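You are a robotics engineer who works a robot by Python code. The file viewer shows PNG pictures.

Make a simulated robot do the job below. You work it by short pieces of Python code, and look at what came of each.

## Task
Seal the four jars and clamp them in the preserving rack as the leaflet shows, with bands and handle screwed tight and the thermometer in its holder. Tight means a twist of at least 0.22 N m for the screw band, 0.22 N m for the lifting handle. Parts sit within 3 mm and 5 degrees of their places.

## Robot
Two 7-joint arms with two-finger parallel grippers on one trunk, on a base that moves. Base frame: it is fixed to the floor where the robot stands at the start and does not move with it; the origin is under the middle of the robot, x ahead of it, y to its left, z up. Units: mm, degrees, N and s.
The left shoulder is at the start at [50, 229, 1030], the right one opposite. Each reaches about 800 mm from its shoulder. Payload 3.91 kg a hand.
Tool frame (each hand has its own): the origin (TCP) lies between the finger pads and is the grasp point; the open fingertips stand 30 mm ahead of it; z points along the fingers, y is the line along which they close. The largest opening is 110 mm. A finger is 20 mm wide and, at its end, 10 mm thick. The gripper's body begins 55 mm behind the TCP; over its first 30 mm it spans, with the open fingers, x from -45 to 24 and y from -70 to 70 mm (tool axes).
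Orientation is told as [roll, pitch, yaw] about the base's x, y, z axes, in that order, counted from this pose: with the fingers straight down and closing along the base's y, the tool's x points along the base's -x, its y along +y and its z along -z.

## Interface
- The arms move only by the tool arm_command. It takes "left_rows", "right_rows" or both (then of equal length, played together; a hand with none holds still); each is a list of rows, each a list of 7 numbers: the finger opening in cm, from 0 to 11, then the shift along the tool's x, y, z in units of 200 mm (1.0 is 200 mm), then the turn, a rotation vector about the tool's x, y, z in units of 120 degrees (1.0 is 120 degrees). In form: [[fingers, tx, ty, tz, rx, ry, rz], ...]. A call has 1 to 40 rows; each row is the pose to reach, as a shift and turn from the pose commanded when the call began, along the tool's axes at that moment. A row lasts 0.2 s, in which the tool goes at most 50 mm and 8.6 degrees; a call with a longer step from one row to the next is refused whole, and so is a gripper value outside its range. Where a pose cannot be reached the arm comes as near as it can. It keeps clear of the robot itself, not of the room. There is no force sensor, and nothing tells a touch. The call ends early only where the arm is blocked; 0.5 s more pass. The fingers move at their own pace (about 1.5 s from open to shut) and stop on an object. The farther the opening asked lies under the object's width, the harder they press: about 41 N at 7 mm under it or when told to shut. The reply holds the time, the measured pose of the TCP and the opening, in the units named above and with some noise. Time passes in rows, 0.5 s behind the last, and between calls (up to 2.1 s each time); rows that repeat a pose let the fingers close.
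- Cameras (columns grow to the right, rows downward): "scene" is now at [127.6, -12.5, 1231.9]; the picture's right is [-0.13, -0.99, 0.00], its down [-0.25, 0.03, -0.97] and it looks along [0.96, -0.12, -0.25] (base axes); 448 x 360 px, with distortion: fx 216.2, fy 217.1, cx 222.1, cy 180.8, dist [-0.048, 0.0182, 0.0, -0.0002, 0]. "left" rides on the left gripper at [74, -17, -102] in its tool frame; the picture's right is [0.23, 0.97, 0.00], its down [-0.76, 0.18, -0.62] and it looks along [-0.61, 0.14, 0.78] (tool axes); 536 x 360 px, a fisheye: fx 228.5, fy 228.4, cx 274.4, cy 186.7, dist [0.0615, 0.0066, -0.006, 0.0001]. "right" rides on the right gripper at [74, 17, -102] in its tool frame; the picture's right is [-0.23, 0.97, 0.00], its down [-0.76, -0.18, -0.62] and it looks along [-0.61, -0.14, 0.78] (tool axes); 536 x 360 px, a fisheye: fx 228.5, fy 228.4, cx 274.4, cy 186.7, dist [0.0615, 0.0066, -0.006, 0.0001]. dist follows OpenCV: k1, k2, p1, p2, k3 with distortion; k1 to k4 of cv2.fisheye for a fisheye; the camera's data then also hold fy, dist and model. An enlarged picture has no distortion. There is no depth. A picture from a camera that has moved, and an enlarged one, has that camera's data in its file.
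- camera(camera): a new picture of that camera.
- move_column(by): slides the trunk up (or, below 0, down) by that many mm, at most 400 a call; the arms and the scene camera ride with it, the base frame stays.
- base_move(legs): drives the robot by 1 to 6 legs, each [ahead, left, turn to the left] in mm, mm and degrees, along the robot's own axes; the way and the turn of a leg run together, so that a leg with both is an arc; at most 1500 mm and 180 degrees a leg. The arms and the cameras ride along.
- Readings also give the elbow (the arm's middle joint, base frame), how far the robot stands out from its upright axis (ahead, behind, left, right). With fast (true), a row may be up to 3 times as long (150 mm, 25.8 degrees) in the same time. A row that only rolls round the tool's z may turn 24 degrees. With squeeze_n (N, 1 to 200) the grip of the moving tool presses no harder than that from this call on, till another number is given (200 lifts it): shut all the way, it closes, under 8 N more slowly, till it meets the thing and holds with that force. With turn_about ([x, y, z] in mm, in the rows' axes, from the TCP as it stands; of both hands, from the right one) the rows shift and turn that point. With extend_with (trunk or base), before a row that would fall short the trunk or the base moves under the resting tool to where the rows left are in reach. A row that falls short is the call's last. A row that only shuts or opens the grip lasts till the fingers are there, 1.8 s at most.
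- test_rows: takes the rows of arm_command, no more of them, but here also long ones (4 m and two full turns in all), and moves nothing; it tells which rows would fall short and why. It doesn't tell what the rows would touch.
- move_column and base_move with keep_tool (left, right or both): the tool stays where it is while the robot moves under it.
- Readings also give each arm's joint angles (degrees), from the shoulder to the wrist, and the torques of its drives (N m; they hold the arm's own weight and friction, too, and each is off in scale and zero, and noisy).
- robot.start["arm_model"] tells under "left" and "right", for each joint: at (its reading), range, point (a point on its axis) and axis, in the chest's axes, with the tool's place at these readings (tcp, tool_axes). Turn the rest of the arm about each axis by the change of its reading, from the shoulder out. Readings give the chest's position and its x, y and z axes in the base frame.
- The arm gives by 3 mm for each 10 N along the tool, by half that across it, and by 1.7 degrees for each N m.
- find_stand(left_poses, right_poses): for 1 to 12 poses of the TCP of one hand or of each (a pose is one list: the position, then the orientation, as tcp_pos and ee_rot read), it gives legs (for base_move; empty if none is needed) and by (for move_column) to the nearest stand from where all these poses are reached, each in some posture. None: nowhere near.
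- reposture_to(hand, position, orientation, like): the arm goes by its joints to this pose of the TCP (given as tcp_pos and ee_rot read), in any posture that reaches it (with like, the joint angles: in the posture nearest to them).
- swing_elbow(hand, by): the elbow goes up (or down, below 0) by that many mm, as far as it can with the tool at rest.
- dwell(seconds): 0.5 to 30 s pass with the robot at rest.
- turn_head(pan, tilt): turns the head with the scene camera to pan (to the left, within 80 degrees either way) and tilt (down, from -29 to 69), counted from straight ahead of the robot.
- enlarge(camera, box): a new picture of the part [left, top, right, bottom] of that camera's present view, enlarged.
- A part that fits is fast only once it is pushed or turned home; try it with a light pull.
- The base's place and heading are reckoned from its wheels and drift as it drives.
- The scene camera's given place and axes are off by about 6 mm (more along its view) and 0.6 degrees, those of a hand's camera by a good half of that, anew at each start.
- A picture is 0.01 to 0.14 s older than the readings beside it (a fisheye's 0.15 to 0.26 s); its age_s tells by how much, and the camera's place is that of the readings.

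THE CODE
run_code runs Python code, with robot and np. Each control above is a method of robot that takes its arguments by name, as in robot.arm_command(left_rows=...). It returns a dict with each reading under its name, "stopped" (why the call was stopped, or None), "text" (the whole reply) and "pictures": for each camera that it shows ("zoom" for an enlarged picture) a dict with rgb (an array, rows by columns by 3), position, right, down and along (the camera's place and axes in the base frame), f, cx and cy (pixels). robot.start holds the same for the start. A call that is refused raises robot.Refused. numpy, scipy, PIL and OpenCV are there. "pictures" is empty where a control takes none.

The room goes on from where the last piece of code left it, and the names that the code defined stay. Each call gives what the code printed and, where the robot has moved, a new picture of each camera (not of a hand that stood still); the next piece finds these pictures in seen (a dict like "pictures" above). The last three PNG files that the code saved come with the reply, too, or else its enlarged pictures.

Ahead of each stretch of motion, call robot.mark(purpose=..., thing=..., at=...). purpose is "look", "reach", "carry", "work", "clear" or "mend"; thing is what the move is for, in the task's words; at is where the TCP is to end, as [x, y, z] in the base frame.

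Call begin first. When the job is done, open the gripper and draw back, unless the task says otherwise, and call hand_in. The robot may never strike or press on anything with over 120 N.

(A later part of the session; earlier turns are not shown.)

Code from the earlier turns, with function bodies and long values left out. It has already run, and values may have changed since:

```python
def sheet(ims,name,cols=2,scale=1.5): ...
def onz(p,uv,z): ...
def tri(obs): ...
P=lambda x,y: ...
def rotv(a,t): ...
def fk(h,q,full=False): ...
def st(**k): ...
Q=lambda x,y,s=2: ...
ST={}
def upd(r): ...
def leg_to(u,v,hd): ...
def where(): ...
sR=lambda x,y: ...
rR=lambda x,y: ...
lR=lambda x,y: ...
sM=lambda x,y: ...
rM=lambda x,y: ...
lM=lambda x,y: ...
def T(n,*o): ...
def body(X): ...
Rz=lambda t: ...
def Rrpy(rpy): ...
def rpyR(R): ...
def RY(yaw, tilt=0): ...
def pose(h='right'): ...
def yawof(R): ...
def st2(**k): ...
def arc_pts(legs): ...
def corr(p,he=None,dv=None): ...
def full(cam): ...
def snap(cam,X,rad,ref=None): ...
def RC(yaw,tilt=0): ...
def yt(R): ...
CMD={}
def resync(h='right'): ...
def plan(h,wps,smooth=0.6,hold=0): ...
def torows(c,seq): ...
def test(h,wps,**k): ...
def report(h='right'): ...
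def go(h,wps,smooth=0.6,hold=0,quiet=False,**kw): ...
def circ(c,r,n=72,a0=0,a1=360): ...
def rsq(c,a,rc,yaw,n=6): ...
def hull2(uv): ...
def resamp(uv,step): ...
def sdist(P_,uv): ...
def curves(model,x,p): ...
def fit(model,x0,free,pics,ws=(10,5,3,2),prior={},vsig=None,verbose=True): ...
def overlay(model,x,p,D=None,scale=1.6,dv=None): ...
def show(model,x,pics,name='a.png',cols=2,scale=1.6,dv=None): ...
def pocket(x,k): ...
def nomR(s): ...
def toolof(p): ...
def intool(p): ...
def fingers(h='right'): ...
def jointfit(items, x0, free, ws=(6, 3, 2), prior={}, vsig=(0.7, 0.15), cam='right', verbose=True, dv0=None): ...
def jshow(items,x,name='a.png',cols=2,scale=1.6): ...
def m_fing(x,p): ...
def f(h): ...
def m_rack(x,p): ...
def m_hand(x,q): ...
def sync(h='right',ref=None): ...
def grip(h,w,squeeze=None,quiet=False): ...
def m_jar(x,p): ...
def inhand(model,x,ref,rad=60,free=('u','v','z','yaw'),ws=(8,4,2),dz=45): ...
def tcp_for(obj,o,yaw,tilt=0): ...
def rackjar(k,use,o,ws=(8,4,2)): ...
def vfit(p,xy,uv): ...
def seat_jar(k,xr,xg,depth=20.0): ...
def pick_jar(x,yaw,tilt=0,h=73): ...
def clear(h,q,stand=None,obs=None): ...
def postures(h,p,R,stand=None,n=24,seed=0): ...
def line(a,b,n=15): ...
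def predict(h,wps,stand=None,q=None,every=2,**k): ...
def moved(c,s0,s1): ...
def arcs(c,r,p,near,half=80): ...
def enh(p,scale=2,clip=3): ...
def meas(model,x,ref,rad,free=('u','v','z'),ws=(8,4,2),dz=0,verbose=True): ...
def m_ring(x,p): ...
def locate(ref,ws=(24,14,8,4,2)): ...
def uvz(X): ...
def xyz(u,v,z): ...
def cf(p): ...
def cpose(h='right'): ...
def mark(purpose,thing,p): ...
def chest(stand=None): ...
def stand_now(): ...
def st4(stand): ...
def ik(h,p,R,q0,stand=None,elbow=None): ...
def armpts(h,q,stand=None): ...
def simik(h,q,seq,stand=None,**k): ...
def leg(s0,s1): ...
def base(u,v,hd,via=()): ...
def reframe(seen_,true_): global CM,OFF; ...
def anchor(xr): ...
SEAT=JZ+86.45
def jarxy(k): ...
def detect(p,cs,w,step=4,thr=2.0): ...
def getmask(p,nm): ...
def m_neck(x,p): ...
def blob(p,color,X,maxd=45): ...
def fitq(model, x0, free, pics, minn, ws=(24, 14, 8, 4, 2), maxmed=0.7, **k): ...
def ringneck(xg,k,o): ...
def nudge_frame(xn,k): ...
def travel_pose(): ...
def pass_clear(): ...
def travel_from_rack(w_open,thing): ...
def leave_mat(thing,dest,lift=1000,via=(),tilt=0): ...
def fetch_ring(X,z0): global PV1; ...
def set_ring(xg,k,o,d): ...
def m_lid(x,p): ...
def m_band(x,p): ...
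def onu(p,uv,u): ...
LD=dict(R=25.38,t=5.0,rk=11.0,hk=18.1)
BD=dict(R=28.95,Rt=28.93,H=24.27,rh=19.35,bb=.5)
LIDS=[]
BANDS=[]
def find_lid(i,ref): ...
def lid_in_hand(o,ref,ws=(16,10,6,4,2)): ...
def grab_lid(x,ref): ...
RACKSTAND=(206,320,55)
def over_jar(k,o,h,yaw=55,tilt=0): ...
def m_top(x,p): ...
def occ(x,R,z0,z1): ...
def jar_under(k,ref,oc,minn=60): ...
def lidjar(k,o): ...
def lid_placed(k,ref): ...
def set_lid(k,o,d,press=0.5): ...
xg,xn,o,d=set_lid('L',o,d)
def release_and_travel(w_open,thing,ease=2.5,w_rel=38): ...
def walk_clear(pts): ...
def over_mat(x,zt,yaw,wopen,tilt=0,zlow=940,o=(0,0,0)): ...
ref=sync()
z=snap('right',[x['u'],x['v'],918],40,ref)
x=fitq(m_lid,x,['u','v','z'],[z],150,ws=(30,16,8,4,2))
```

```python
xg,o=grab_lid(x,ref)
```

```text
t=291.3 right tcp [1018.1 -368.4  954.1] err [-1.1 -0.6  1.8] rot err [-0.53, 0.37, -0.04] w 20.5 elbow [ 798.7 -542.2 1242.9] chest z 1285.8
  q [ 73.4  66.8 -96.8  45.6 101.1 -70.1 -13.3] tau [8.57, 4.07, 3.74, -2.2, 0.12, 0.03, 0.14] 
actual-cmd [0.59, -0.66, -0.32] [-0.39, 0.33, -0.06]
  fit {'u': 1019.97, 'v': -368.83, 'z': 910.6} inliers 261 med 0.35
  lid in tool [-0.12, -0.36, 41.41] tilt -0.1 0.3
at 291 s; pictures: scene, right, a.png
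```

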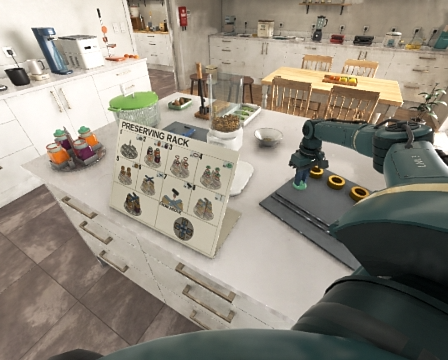

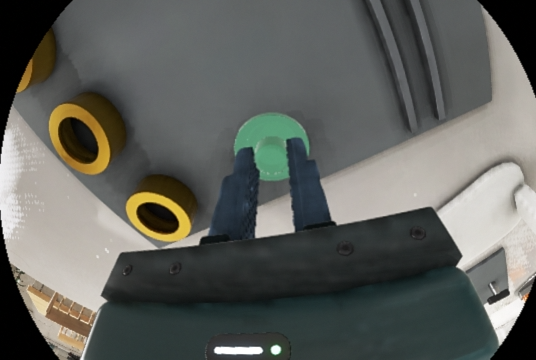

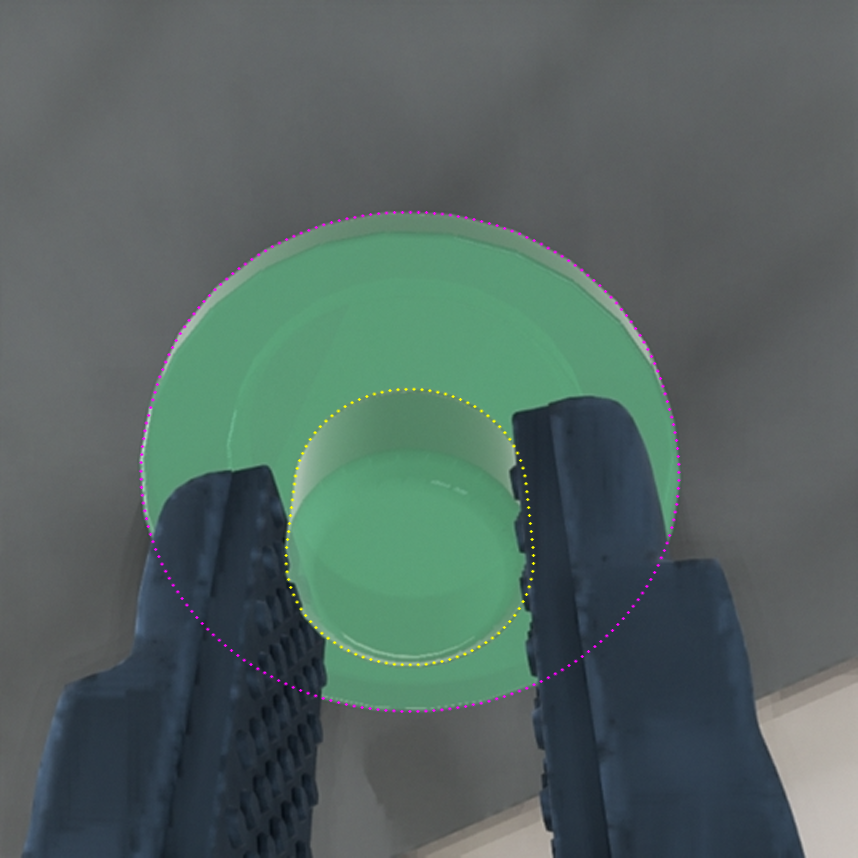

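```python
def leave_mat(thing,dest,lift=1000,via=(),tilt=0,check=None,stand=None):
    mark('carry',thing,dest);c=CMD['right']['p'];tp,yw=travel_pose();s=stand_now();stand=stand or RACKSTAND
    w=[dict(p=[c[0],c[1],lift],v=90),dict(p=[(c[0]+640)/2+30,min(c[1],-385),1090]),dict(p=[tp[0]+30,min(-370,tp[1]-60),1130],yaw=yw+5,tilt=tilt),dict(p=tp,yaw=yw)]
    oo=predict('right',w);assert min(min(clear('right',q)) for q,e in oo)>30
    go('right',w,quiet=True)
    if check: check()
    if walk_clear(list(via)+[stand])<42:
        upd(robot.swing_elbow(hand='right',by=50));assert walk_clear(list(via)+[stand])>42
    base(*stand,via=via)
    ref=sync();xr,z=locate(ref);im=overlay(m_rack,xr,z,scale=1.2);anchor(xr);return im
def chk():
    global o
    _,o,_=lid_in_hand(o,full('right'))
im=leave_mat('third lid',[*jarxy('N'),SEAT+42],via=[(208,-420,56)],check=chk)
over_jar('N',o,30)
xg,xn,o,d=lidjar('N',o)
```

```text
rows 21 min clearance [ 66 120] at row [17  5] max err 0.0 end q [ 93.7  50.8 -88.  113.8  94.1 -93.5  63.1] end clear [ 74 196]
  fit {'u': 614.81, 'v': -200.0, 'z': 1089.45} inliers 223 med 0.45
  lid in tool [0.07, -0.14, 41.08] tilt 0.3 -0.6
walk clearance [[58, 177], [66, 65]]
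stand [195.2 313.4  55.7] 
actual-cmd [-0.43, 2.27, -0.12] [0.17, -0.12, 0.07]
u=725.70(0.19) v=577.52(0.12) yaw=1.04(0.10) | n=262 med=0.50px
reframed by [2.5, -2.52, -0.49] stand [195.5 315.4  55.2]
rows 7 min clearance [ 90 320] at row [6 0] max err 0.0 end q [ 89.5  48.7 -94.6  99.2  88.9 -85.1  50.8] end clear [ 90 329]
t=303.2 right tcp [ 655.4  573.  1065.1] err [-0.1 -0.9 -0.7] rot err [0.12, 0.16, -0.38] w 20.5 elbow [ 717.1  279.4 1278.3] chest z 1284.5
  q [ 88.5  49.  -93.4  99.5  88.3 -85.7  51.1] tau [11.63, -0.02, 6.24, -0.73, 0.11, 0.18, 0.1] 
actual-cmd [-0.16, -1.06, 0.4] [-0.0, -0.03, -0.34]
  fit {'u': 655.59, 'v': 572.77, 'z': 1024.99} inliers 243 med 0.32
  lid in tool [-0.05, -0.23, 41.24] tilt 0.1 -0.2
  fit {'u': 728.97, 'v': 572.37, 'z': 929.11, 'yaw': 0.32} inliers 243 med 0.4
  fit {'u': 656.23, 'v': 571.14, 'yaw': 0.28} inliers 154 med 0.29
u=656.24(0.07) v=571.15(0.06) z=907.34(0.21) yaw=0.27(0.32) | n=198 med=0.30px
  jar - pocket [1.19, -0.81]
lid - seat [-0.66, 1.62, 31.2]
at 303 s; pictures: scene, right, left, a.png
```

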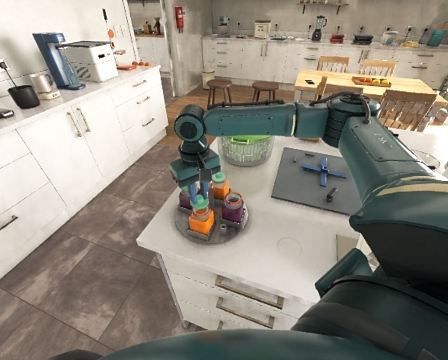

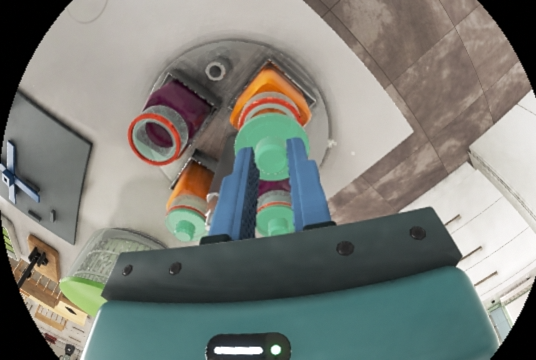

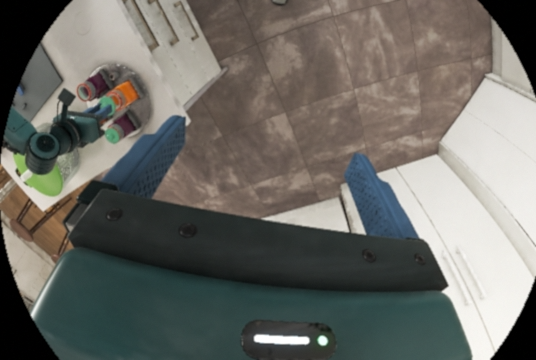

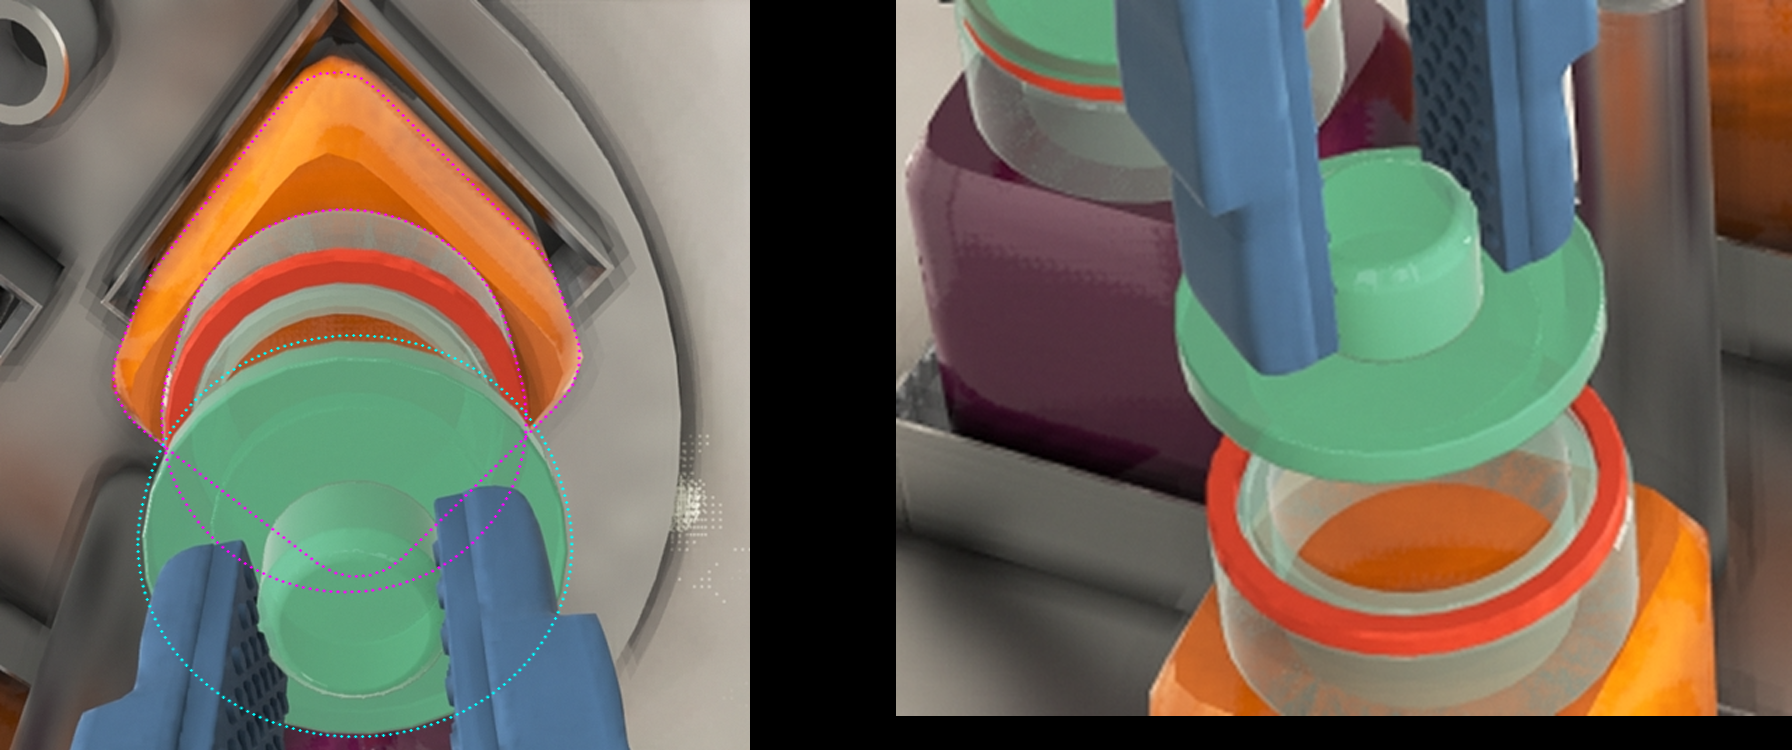

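```python
xg,xn,o,d=set_lid('N',o,d)
```

```text
t=304.7 right tcp [ 657.4  570.8 1039.5] err [ 1.4 -0.4  4. ] rot err [0.15, -0.11, 0.07] w 20.5 elbow [ 719.7  279.5 1270.7] chest z 1284.9
  q [ 86.5  48.6 -95.6  98.7  86.3 -82.2  51. ] tau [8.68, -0.21, 4.56, -0.65, 0.37, 0.3, 0.17] 
actual-cmd [-0.52, 0.33, 4.51] [0.17, -0.16, 0.0]
  fit {'u': 655.83, 'v': 571.51, 'z': 998.86} inliers 264 med 0.36
  lid in tool [0.03, -0.29, 41.17] tilt 0.3 -0.3
  fit {'u': 728.31, 'v': 571.48, 'z': 931.09, 'yaw': 0.33} inliers 265 med 0.51
  fit {'u': 655.36, 'v': 570.2, 'yaw': 0.28} inliers 153 med 0.26
u=655.37(0.07) v=570.21(0.06) z=909.33(0.20) yaw=0.27(0.33) | n=198 med=0.25px
  jar - pocket [0.97, -0.85]
lid - seat [0.46, 1.31, 3.07]
at 305 s; pictures: scene, right, a.png
```

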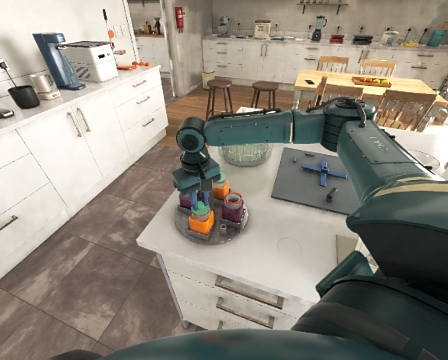

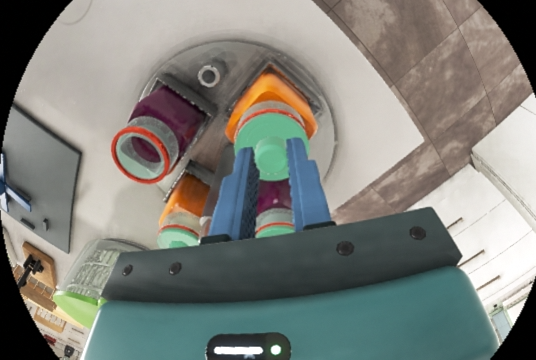

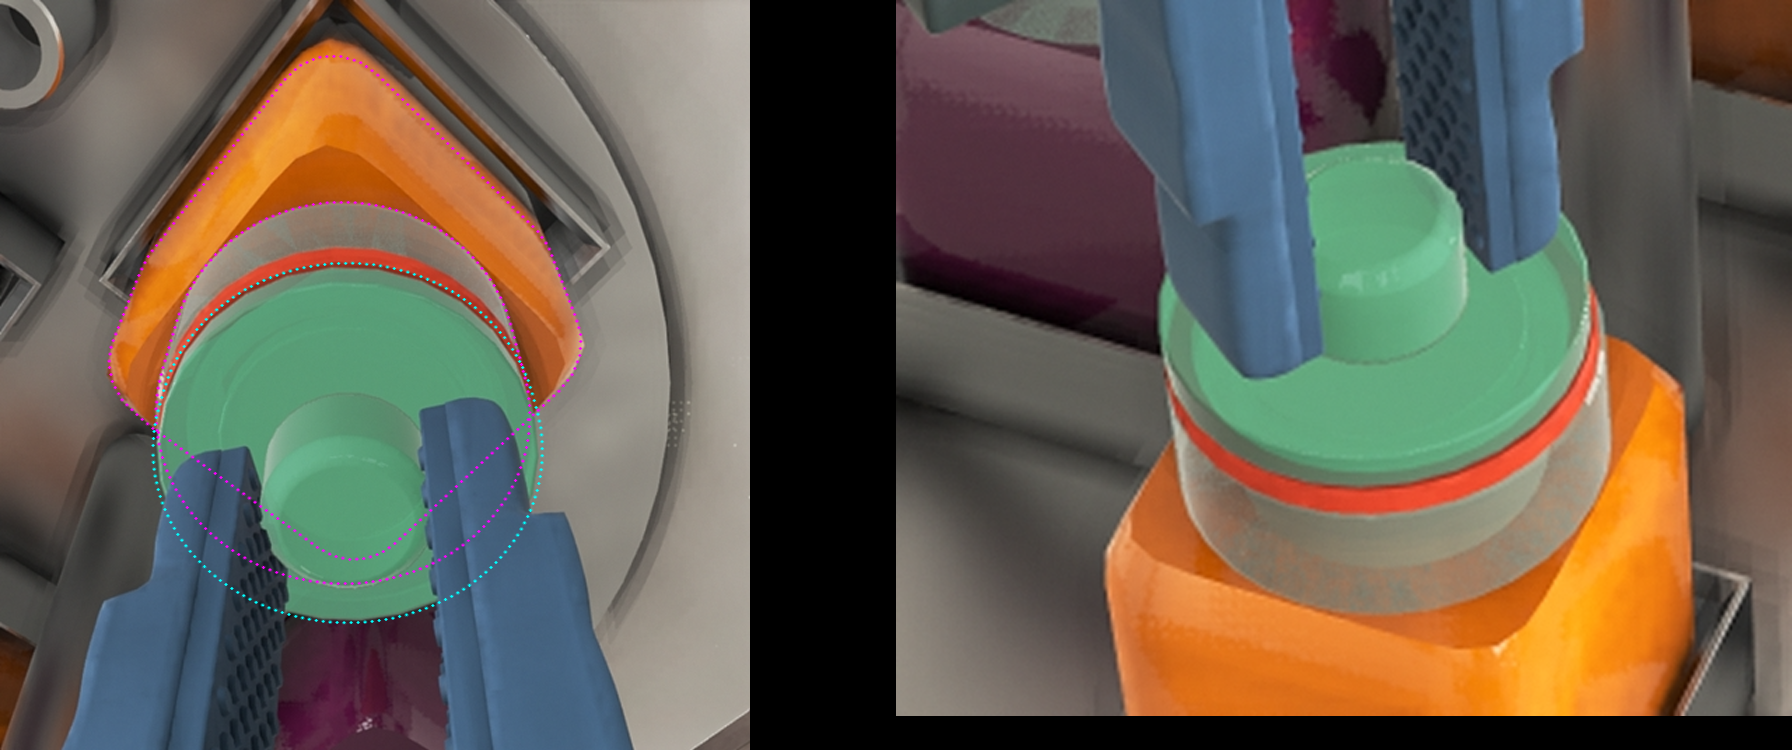

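```python
c=CMD['right']['p'].copy()
go('right',[dict(p=c+[-0.4,-1.1,2.8],v=10)],smooth=0.2)
xg,xn,o,d=lidjar('N',o)
```

```text
t=305.5 right tcp [ 655.   571.1 1040. ] err [-0.1  0.6 -2.8] rot err [-0.06, 0.17, 0.06] w 20.5 elbow [ 717.2  276.5 1269.1] chest z 1284.7
  q [ 86.6  48.8 -95.6  99.1  86.4 -82.2  51.1] tau [10.66, 1.04, 5.95, -0.26, 0.31, 0.03, 0.17] 
actual-cmd [0.97, 0.85, -3.71] [-0.08, 0.03, 0.07]
  fit {'u': 656.38, 'v': 571.21, 'z': 997.83} inliers 260 med 0.34
  lid in tool [0.02, -0.32, 41.29] tilt -0.2 0.1
  fit {'u': 728.9, 'v': 571.1, 'z': 930.49, 'yaw': 0.38} inliers 268 med 0.44
  fit {'u': 655.75, 'v': 569.79, 'yaw': 0.23} inliers 164 med 0.25
u=655.76(0.07) v=569.80(0.06) z=908.72(0.21) yaw=0.19(0.32) | n=194 med=0.23px
  jar - pocket [0.78, -0.81]
lid - seat [0.62, 1.4, 2.66]
at 306 s; pictures: scene, a.png
```

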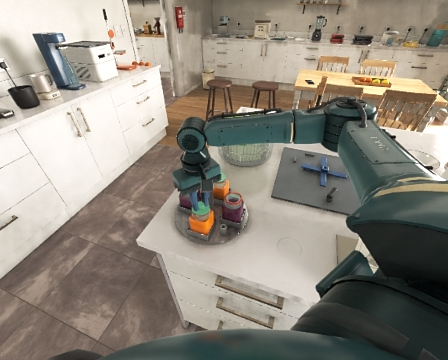

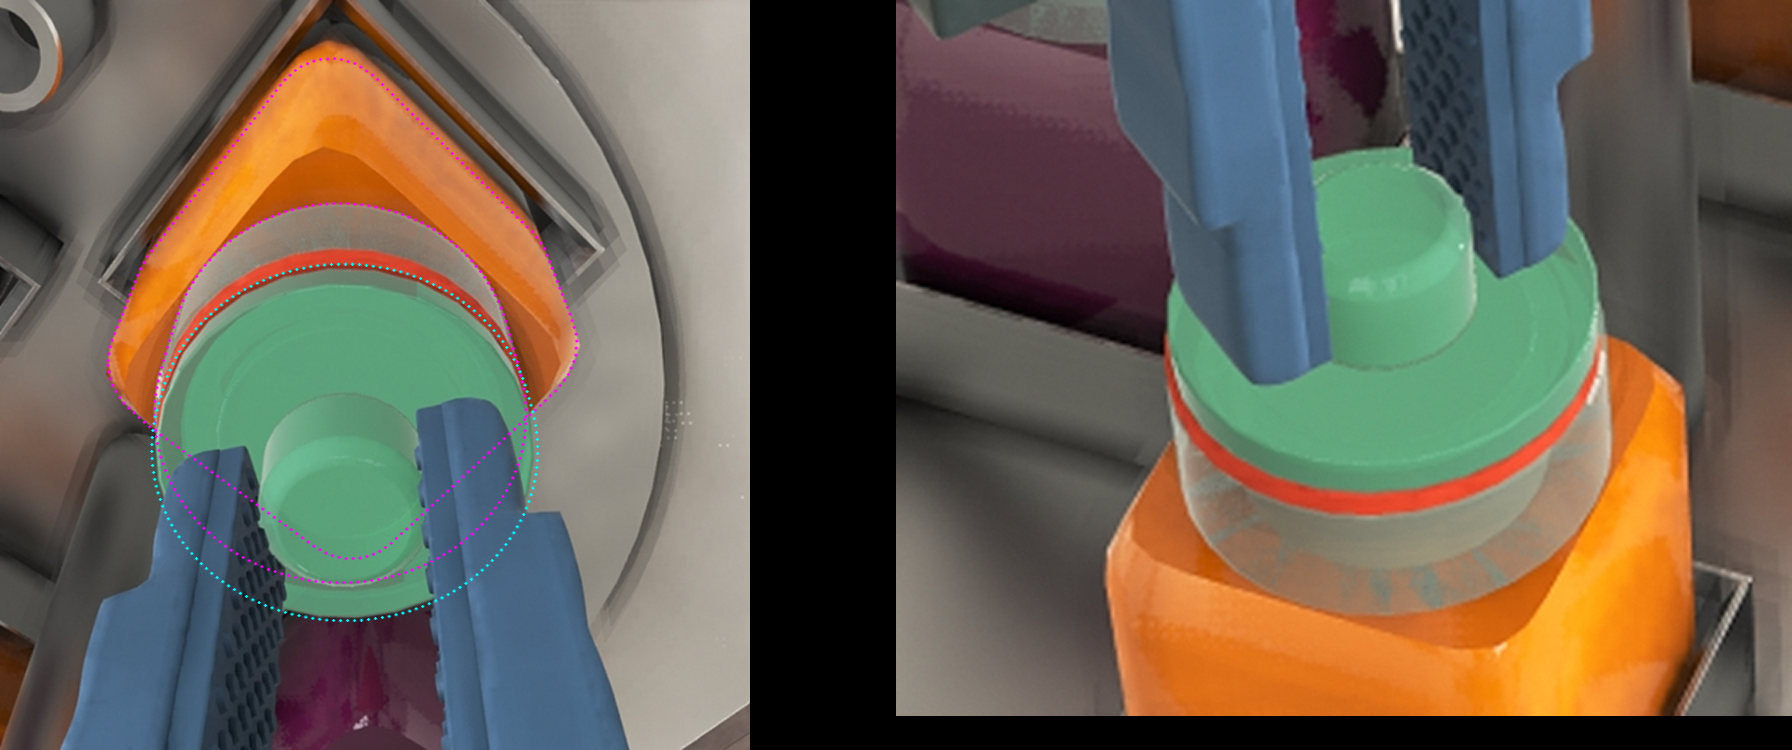

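```python
release_and_travel(38,'lid on the near jar',ease=0.5)
mark('reach','fourth lid',[*LIDS[3],950])
assert walk_clear([(208,-490,57),(260,-585,66)])>40
base(260,-585,66,via=[(208,-490,57)])
ref=sync();x=find_lid(3,ref)
```

```text
rows 8 min clearance [ 81 318] at row [0 6] max err 0.0 end q [ 95.9  50.9 -90.4 113.8  95.1 -92.3  63. ] end clear [105 318]
clearance on the walk [57 57]
walk clearance [[70, 72], [66, 210]]
stand [ 255.7 -578.    66.6] 
actual-cmd [-0.68, -0.49, -1.21] [0.37, 0.0, -0.02]
blob (np.float64(26.267924934774975), array([1044.6, -639.5,  915. ]), 22.334213256835938)
  fit {'u': 1035.54, 'v': -631.57} inliers 15 med 0.53
Traceback (most recent call last):
  File "code110", line 5, in <module>
    ref=sync();x=find_lid(3,ref)
                 ~~~~~~~~^^^^^^^
  File "code89", line 4, in find_lid
    x=fitq(m_lid,dict(LD,u=X[0],v=X[1],z=911),['u','v'],[p],30,ws=(16,10,6,4,2));show(m_lid,x,[p],'c.png',cols=1,scale=1)
  File "code76", line 14, in fitq
    if n<minn or md>maxmed: fitq.bad=(x,pics);raise RuntimeError('poor fit')
                                              ^^^^^^^^^^^^^^^^^^^^^^^^^^^^^^
RuntimeError: poor fit
at 315 s; pictures: scene, right, left, 671_zoom.png
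```

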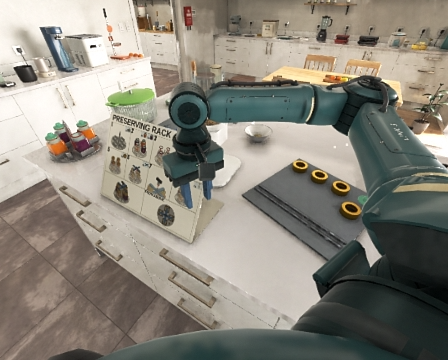

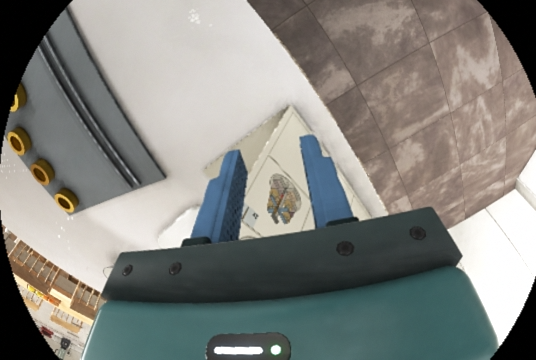

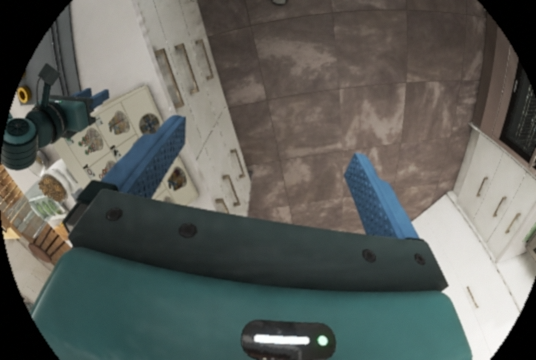

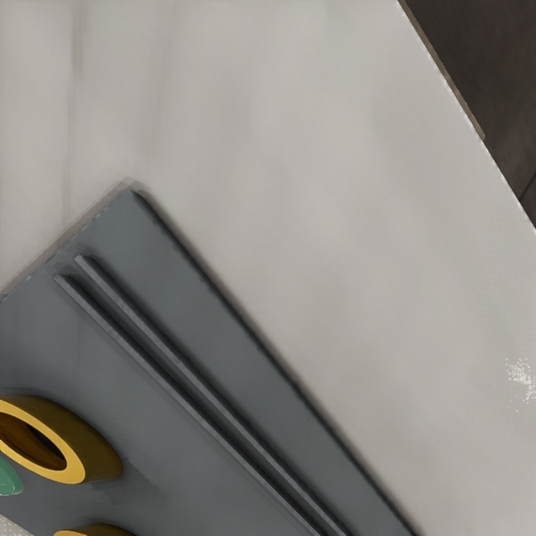

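```python
def find_band(i,ref,cam='right',name='c.png'):
    r=ref if cam=='right' else full(cam)
    p=snap(cam,[*BANDS[i],920],50,r);X=blob(p,'gold',[*BANDS[i],922],42)
    x=fitq(m_band,dict(BD,u=X[0],v=X[1],z=906),['u','v'],[p],30,ws=(16,10,6,4,2));
    c,Ax=chest();sh=c+Ax@[50,-229,0];print('reach',round(np.hypot(x['u']-sh[0],x['v']-sh[1])),'drift',np.round([x['u']-BANDS[i][0],x['v']-BANDS[i][1]],1).tolist());return x,p
ims=[]
for i,cam in [(1,'right'),(2,'scene'),(3,'scene')]:
    try:
        xb,p=find_band(i,ref,cam);ims.append(overlay(m_band,xb,p,scale=1))
    except Exception as e: print(i,cam,e)
sheet(ims,'c.png',cols=3,scale=1)
```

```text
blob (np.float64(14.213063931445571), array([1086.1, -481.6,  922. ]), 49.55477523803711)
  fit {'u': 1090.48, 'v': -482.46} inliers 359 med 0.13
reach 621 drift [-8.7, 4.7]
blob (np.float64(7.214569552930666), array([1066.9, -566.5,  922. ]), 45.40721130371094)
  fit {'u': 1070.69, 'v': -567.06} inliers 352 med 0.28
reach 588 drift [-1.3, 4.5]
blob (np.float64(6.620201618472901), array([ 967.7, -613.1,  922. ]), 43.171409606933594)
  fit {'u': 971.06, 'v': -613.12} inliers 373 med 0.22
reach 485 drift [-0.7, 5.2]
at 315 s; pictures: c.png
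```

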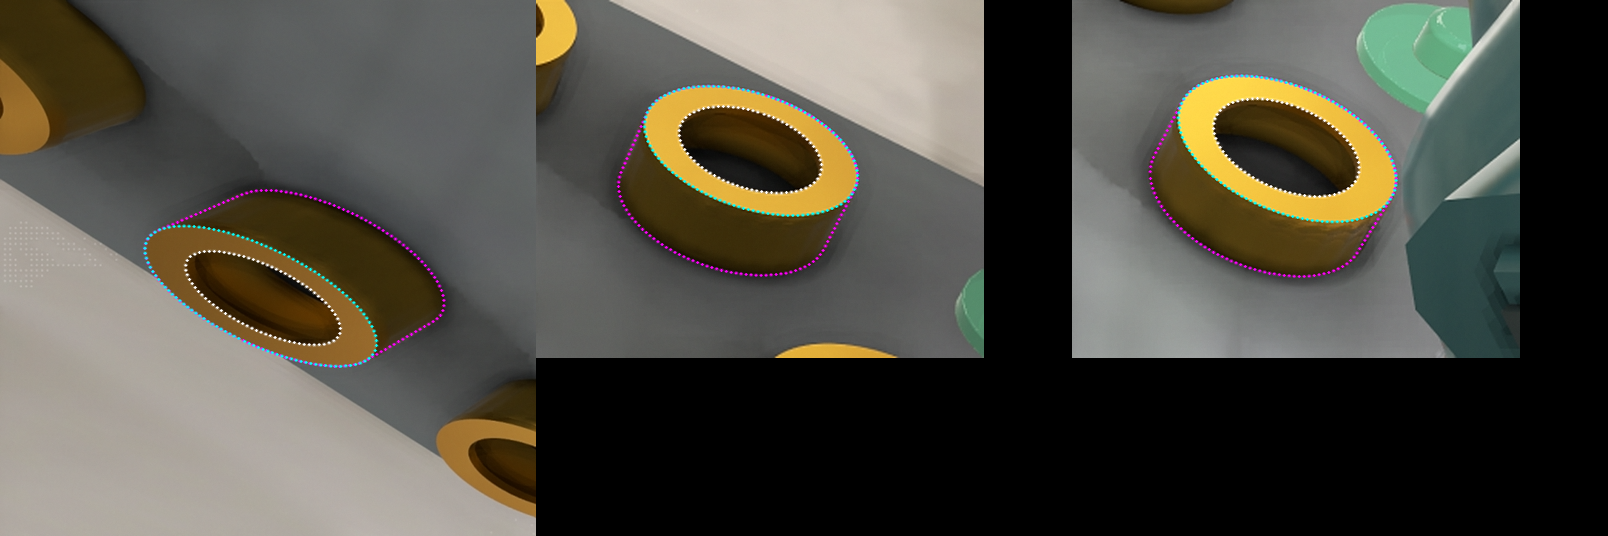

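```python
x=dict(LD,u=LIDS[3][0]-5,v=LIDS[3][1]+6,z=912)
over_mat(x,978,55,38)
ref=sync();z=snap('right',[x['u'],x['v'],918],44,ref)
X=blob(z,'green',[x['u'],x['v'],915],30)
x=fitq(m_lid,dict(x,u=X[0],v=X[1]),['u','v','z'],[z],150,ws=(30,16,8,4,2));show(m_lid,x,[z],cols=1)
```

```text
rows 22 min clearance [ 86 236] at row [1 0] max err 0.0 end q [  85.2   88.6 -117.7   44.4  114.4  -67.9  -37.4] end clear [403 413]
every row is in reach
t=319.4 right tcp [1053.4 -657.5  980.8] err [ 0.5 -1.3  2.8] rot err [-0.08, 0.06, 0.12] w 37.6 elbow [ 780.3 -724.8 1276.4] chest z 1283.6
  q [  82.4   88.9 -113.6   44.2  113.4  -68.9  -37.6] tau [3.46, 1.83, 3.31, -2.81, -0.03, 0.0, 0.18] 
actual-cmd [1.43, -0.4, 4.02] [-0.01, 0.07, 0.06]
blob (np.float64(4.215109826898608), array([1050. , -653.1,  915. ]), 25.693042755126953)
  fit {'u': 1049.82, 'v': -653.42, 'z': 911.12} inliers 295 med 0.3
at 319 s; pictures: scene, right, a.png
```

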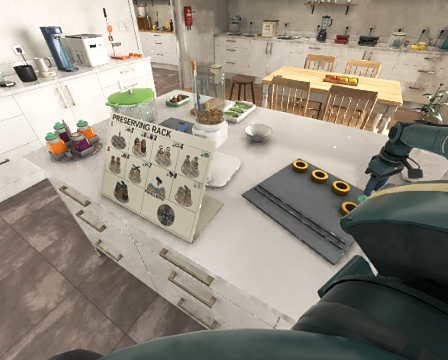

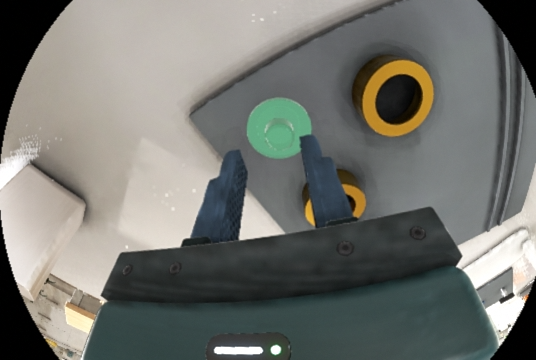

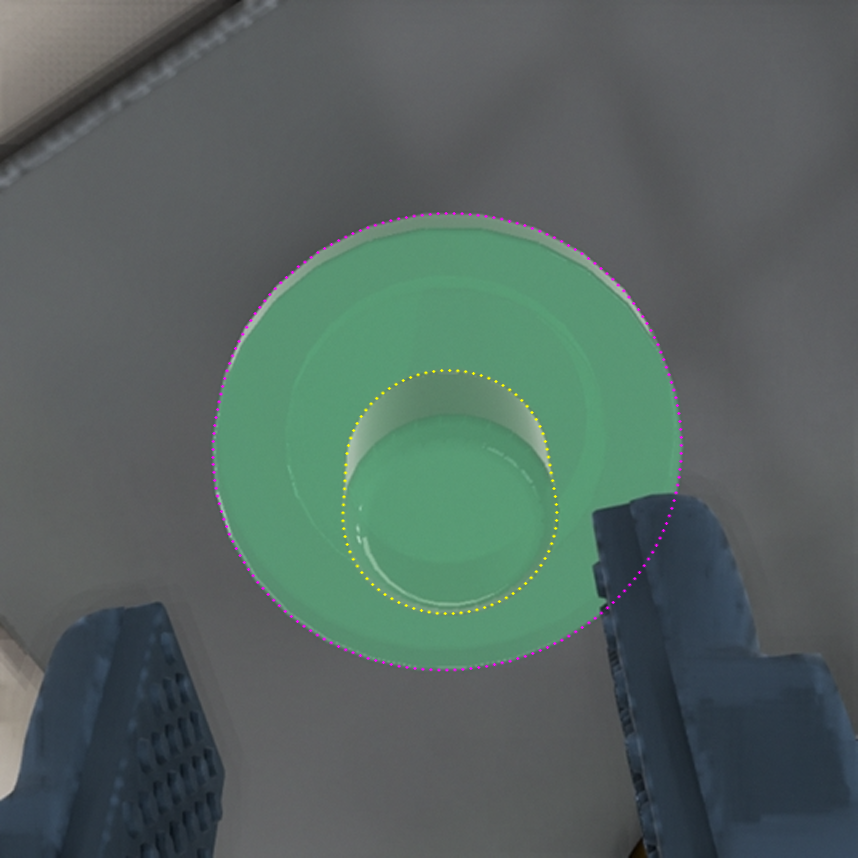

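```python
xg,o=grab_lid(x,ref)
```

```text
t=322.5 right tcp [1048.8 -654.6  949.2] err [-1.1 -1.2 -0.5] rot err [0.04, -0.03, -0.03] w 20.9 elbow [ 782.5 -713.6 1262.4] chest z 1283.6
  q [  75.9   86.1 -116.7   42.9  121.6  -62.9  -39.2] tau [3.46, 4.0, 2.52, -3.47, 0.13, 0.01, 0.16] 
actual-cmd [-0.4, -1.83, -0.06] [0.11, -0.03, -0.02]
  fit {'u': 1050.11, 'v': -654.8, 'z': 912.35} inliers 255 med 0.31
  lid in tool [-0.7, -0.29, 37.3] tilt 0.0 0.2
at 323 s; pictures: scene, right, a.png
```

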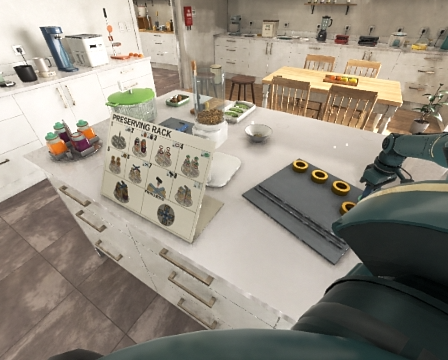

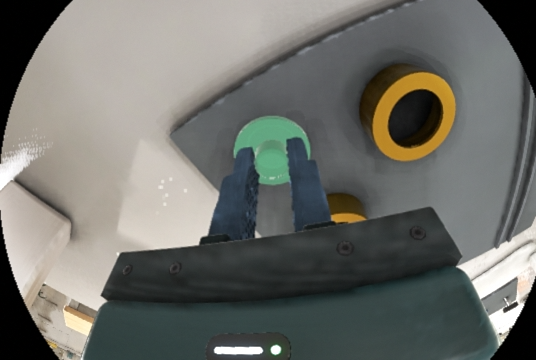

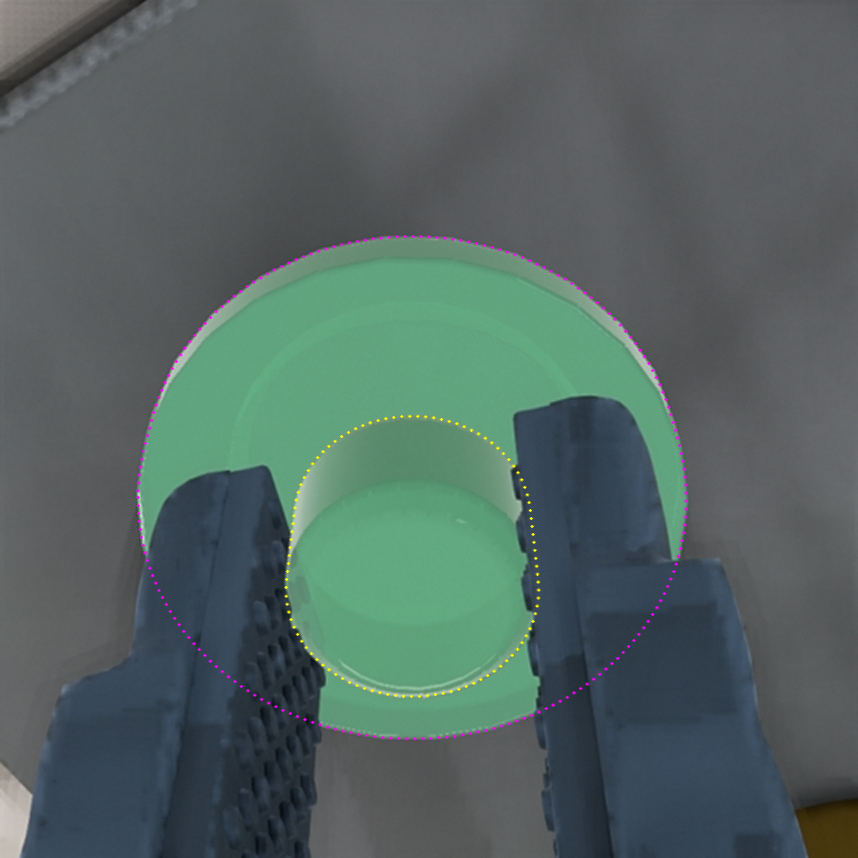

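```python
im=leave_mat('fourth lid',[*jarxy('R'),SEAT+42],via=[(210,-480,56)],check=chk)
over_jar('R',o,30)
xg,xn,o,d=lidjar('R',o)
```

```text
rows 23 min clearance [ 89 235] at row [20 22] max err 0.0 end q [ 89.2  50.6 -82.2 113.8  92.5 -96.8  63.3] end clear [ 89 235]
  fit {'u': 603.3, 'v': -273.43, 'z': 1087.7} inliers 198 med 0.49
  lid in tool [-0.99, -0.2, 37.86] tilt 0.3 0.9
walk clearance [[63, 201], [63, 66]]
stand [210.3 325.3  55.1] 
actual-cmd [-0.36, 3.27, -4.84] [-0.24, -0.18, -0.09]
u=722.60(0.18) v=581.55(0.12) yaw=0.97(0.11) | n=259 med=0.46px
reframed by [5.6, -6.55, -0.42] stand [214.  322.6  54.6]
rows 9 min clearance [ 54 250] at row [8 5] max err 0.0 end q [ 85.8  63.7 -90.7 104.8  87.1 -86.2  40.8] end clear [ 54 250]
t=335.4 right tcp [ 728.   501.1 1064.3] err [-0.1  0.   1.7] rot err [-0.25, 0.17, 0.2] w 20.9 elbow [ 737.3  201.6 1271. ] chest z 1286.4
  q [ 84.3  63.9 -88.4 104.9  86.8 -87.5  40.5] tau [9.6, 0.28, 6.12, -0.98, 0.12, 0.03, 0.13] 
actual-cmd [-0.4, 1.32, 4.12] [-0.18, 0.11, 0.12]
  fit {'u': 728.3, 'v': 502.89, 'z': 1029.16} inliers 220 med 0.37
  lid in tool [-0.89, -0.23, 37.56] tilt -0.0 0.0
  fit {'u': 727.8, 'v': 576.33, 'z': 931.76, 'yaw': 0.53} inliers 260 med 0.29
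  fit {'u': 727.9, 'v': 503.18, 'yaw': 0.6} inliers 141 med 0.34
u=727.91(0.06) v=503.19(0.07) z=909.99(0.23) yaw=0.63(0.39) | n=188 med=0.36px
  jar - pocket [-0.58, 0.77]
lid - seat [0.39, -0.29, 32.72]
at 335 s; pictures: scene, right, left, a.png
```

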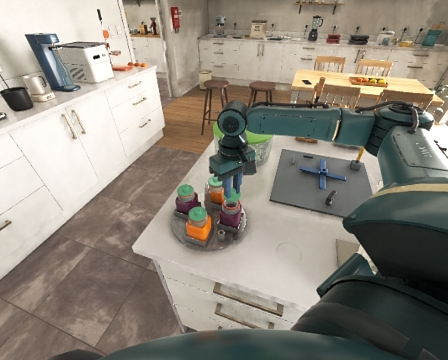

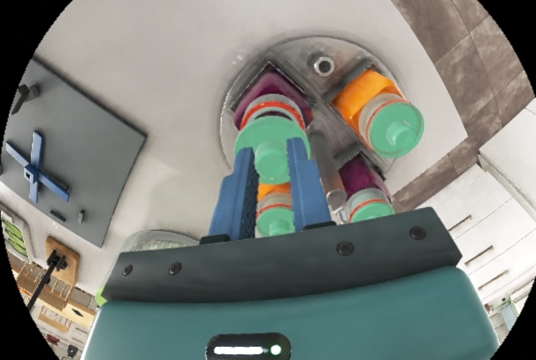

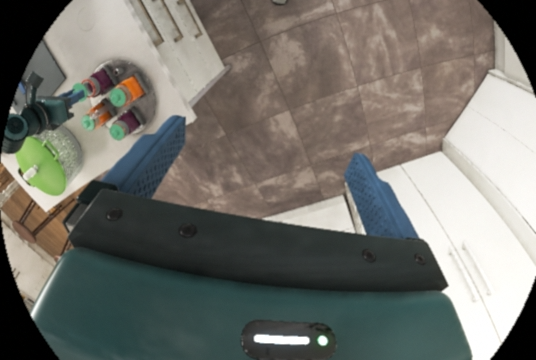

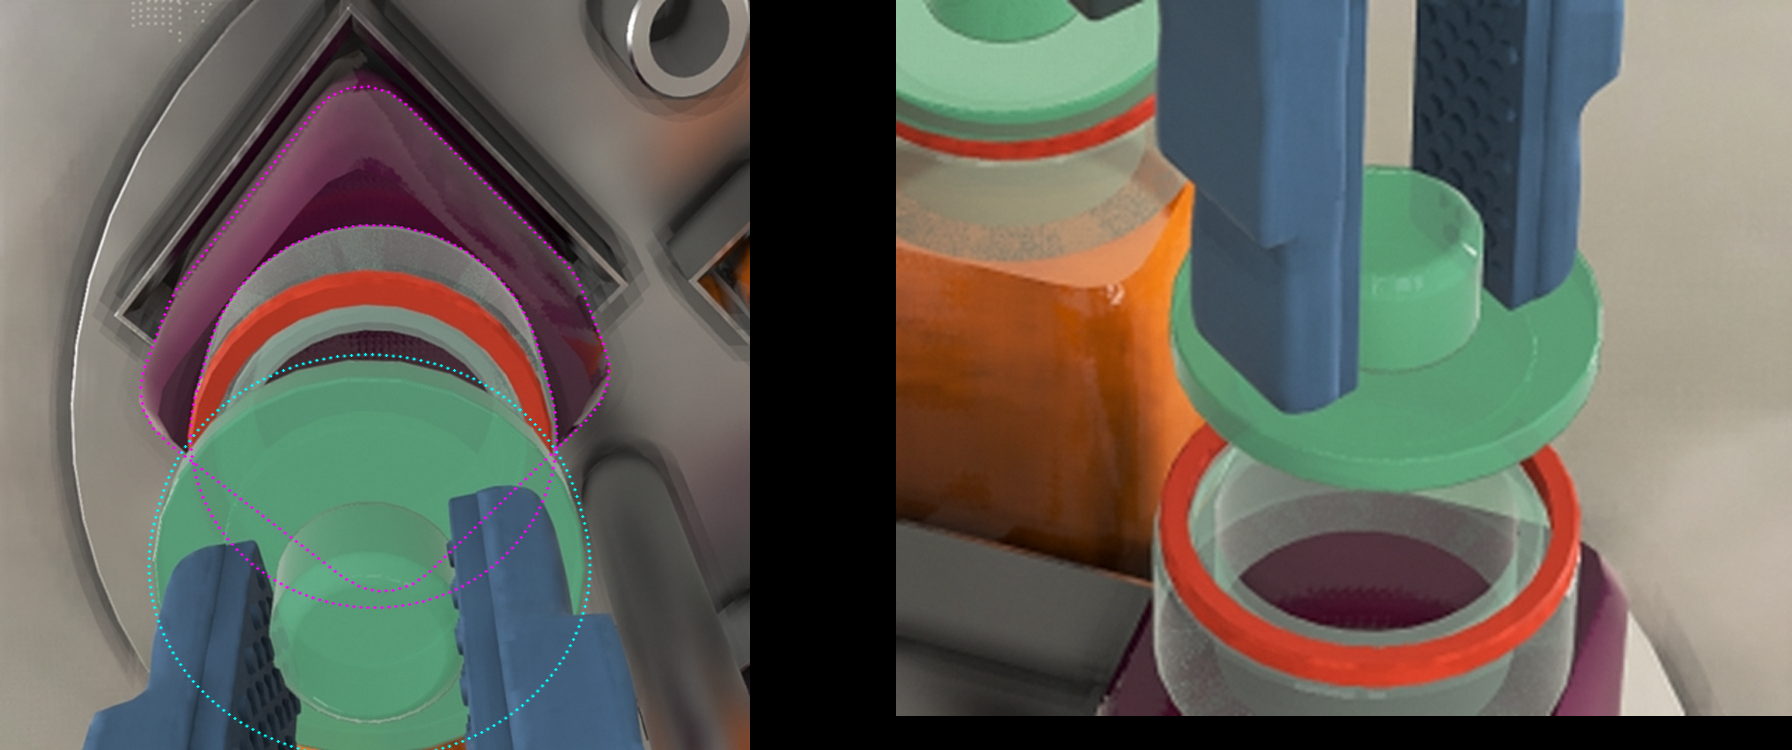

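```python
print(predict('right',[dict(p=CMD['right']['p']-[0,0,32])])[-1][0])
xg,xn,o,d=set_lid('R',o,d)
```

```text
rows 4 min clearance [ 43 252] at row [3 0] max err 0.0 end q [ 81.2  63.  -90.1 103.7  84.3 -83.4  40.5] end clear [ 43 253]
[ 81.2  63.  -90.1 103.7  84.3 -83.4  40.5]
t=337.1 right tcp [ 727.5  501.8 1035. ] err [ 0.2 -0.9  0.5] rot err [-0.05, -0.09, 0.08] w 20.9 elbow [ 737.9  204.9 1267.1] chest z 1286.5
  q [ 82.7  63.2 -91.8 104.   84.7 -82.8  40.6] tau [7.0, 0.72, 4.43, 0.25, 0.39, 0.26, 0.18] 
actual-cmd [1.22, 0.79, 1.56] [0.13, -0.24, -0.0]
  fit {'u': 729.21, 'v': 503.95, 'z': 998.84} inliers 248 med 0.33
  lid in tool [-0.76, -0.23, 37.23] tilt -0.1 -0.2
  fit {'u': 728.83, 'v': 576.92, 'z': 931.4, 'yaw': 0.57} inliers 270 med 0.35
  fit {'u': 728.95, 'v': 503.83, 'yaw': 0.35} inliers 138 med 0.32
u=728.95(0.07) v=503.83(0.08) z=909.71(0.22) yaw=0.27(0.41) | n=165 med=0.31px
  jar - pocket [-0.63, 0.82]
lid - seat [0.26, 0.12, 2.68]
at 337 s; pictures: scene, right, a.png
```

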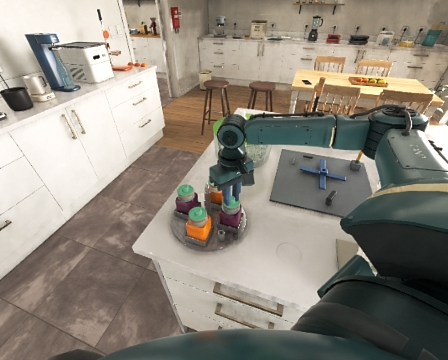

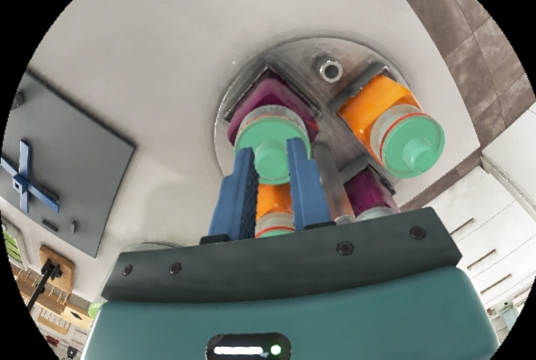

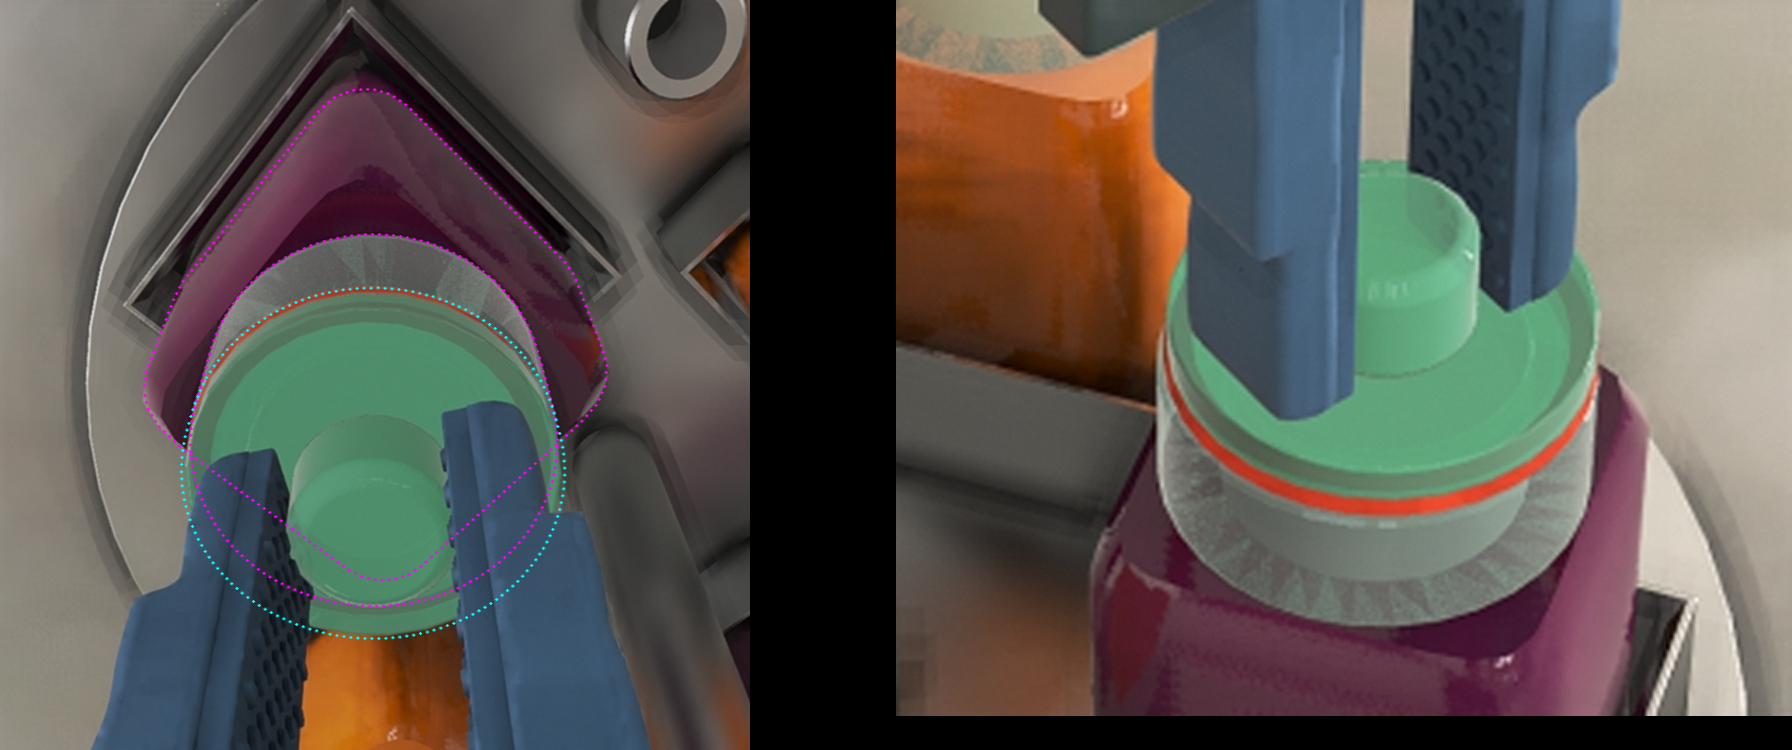

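```python
ref=full('right');rs=full('scene');rl=full('left')
ims=[]
for k in 'NLF':
    ims.append(snap('scene',[*jarxy(k),SEAT+2],38,rs))
zN=snap('right',[*jarxy('N'),SEAT],42,ref);ims.append(zN)
ims.append(snap('left',[*jarxy('N'),SEAT],42,rl));ims.append(snap('left',[*jarxy('L'),SEAT],42,rl))
sheet(ims,'b.png',cols=3,scale=1.2)
```

```text
at 337 s; pictures: b.png
```

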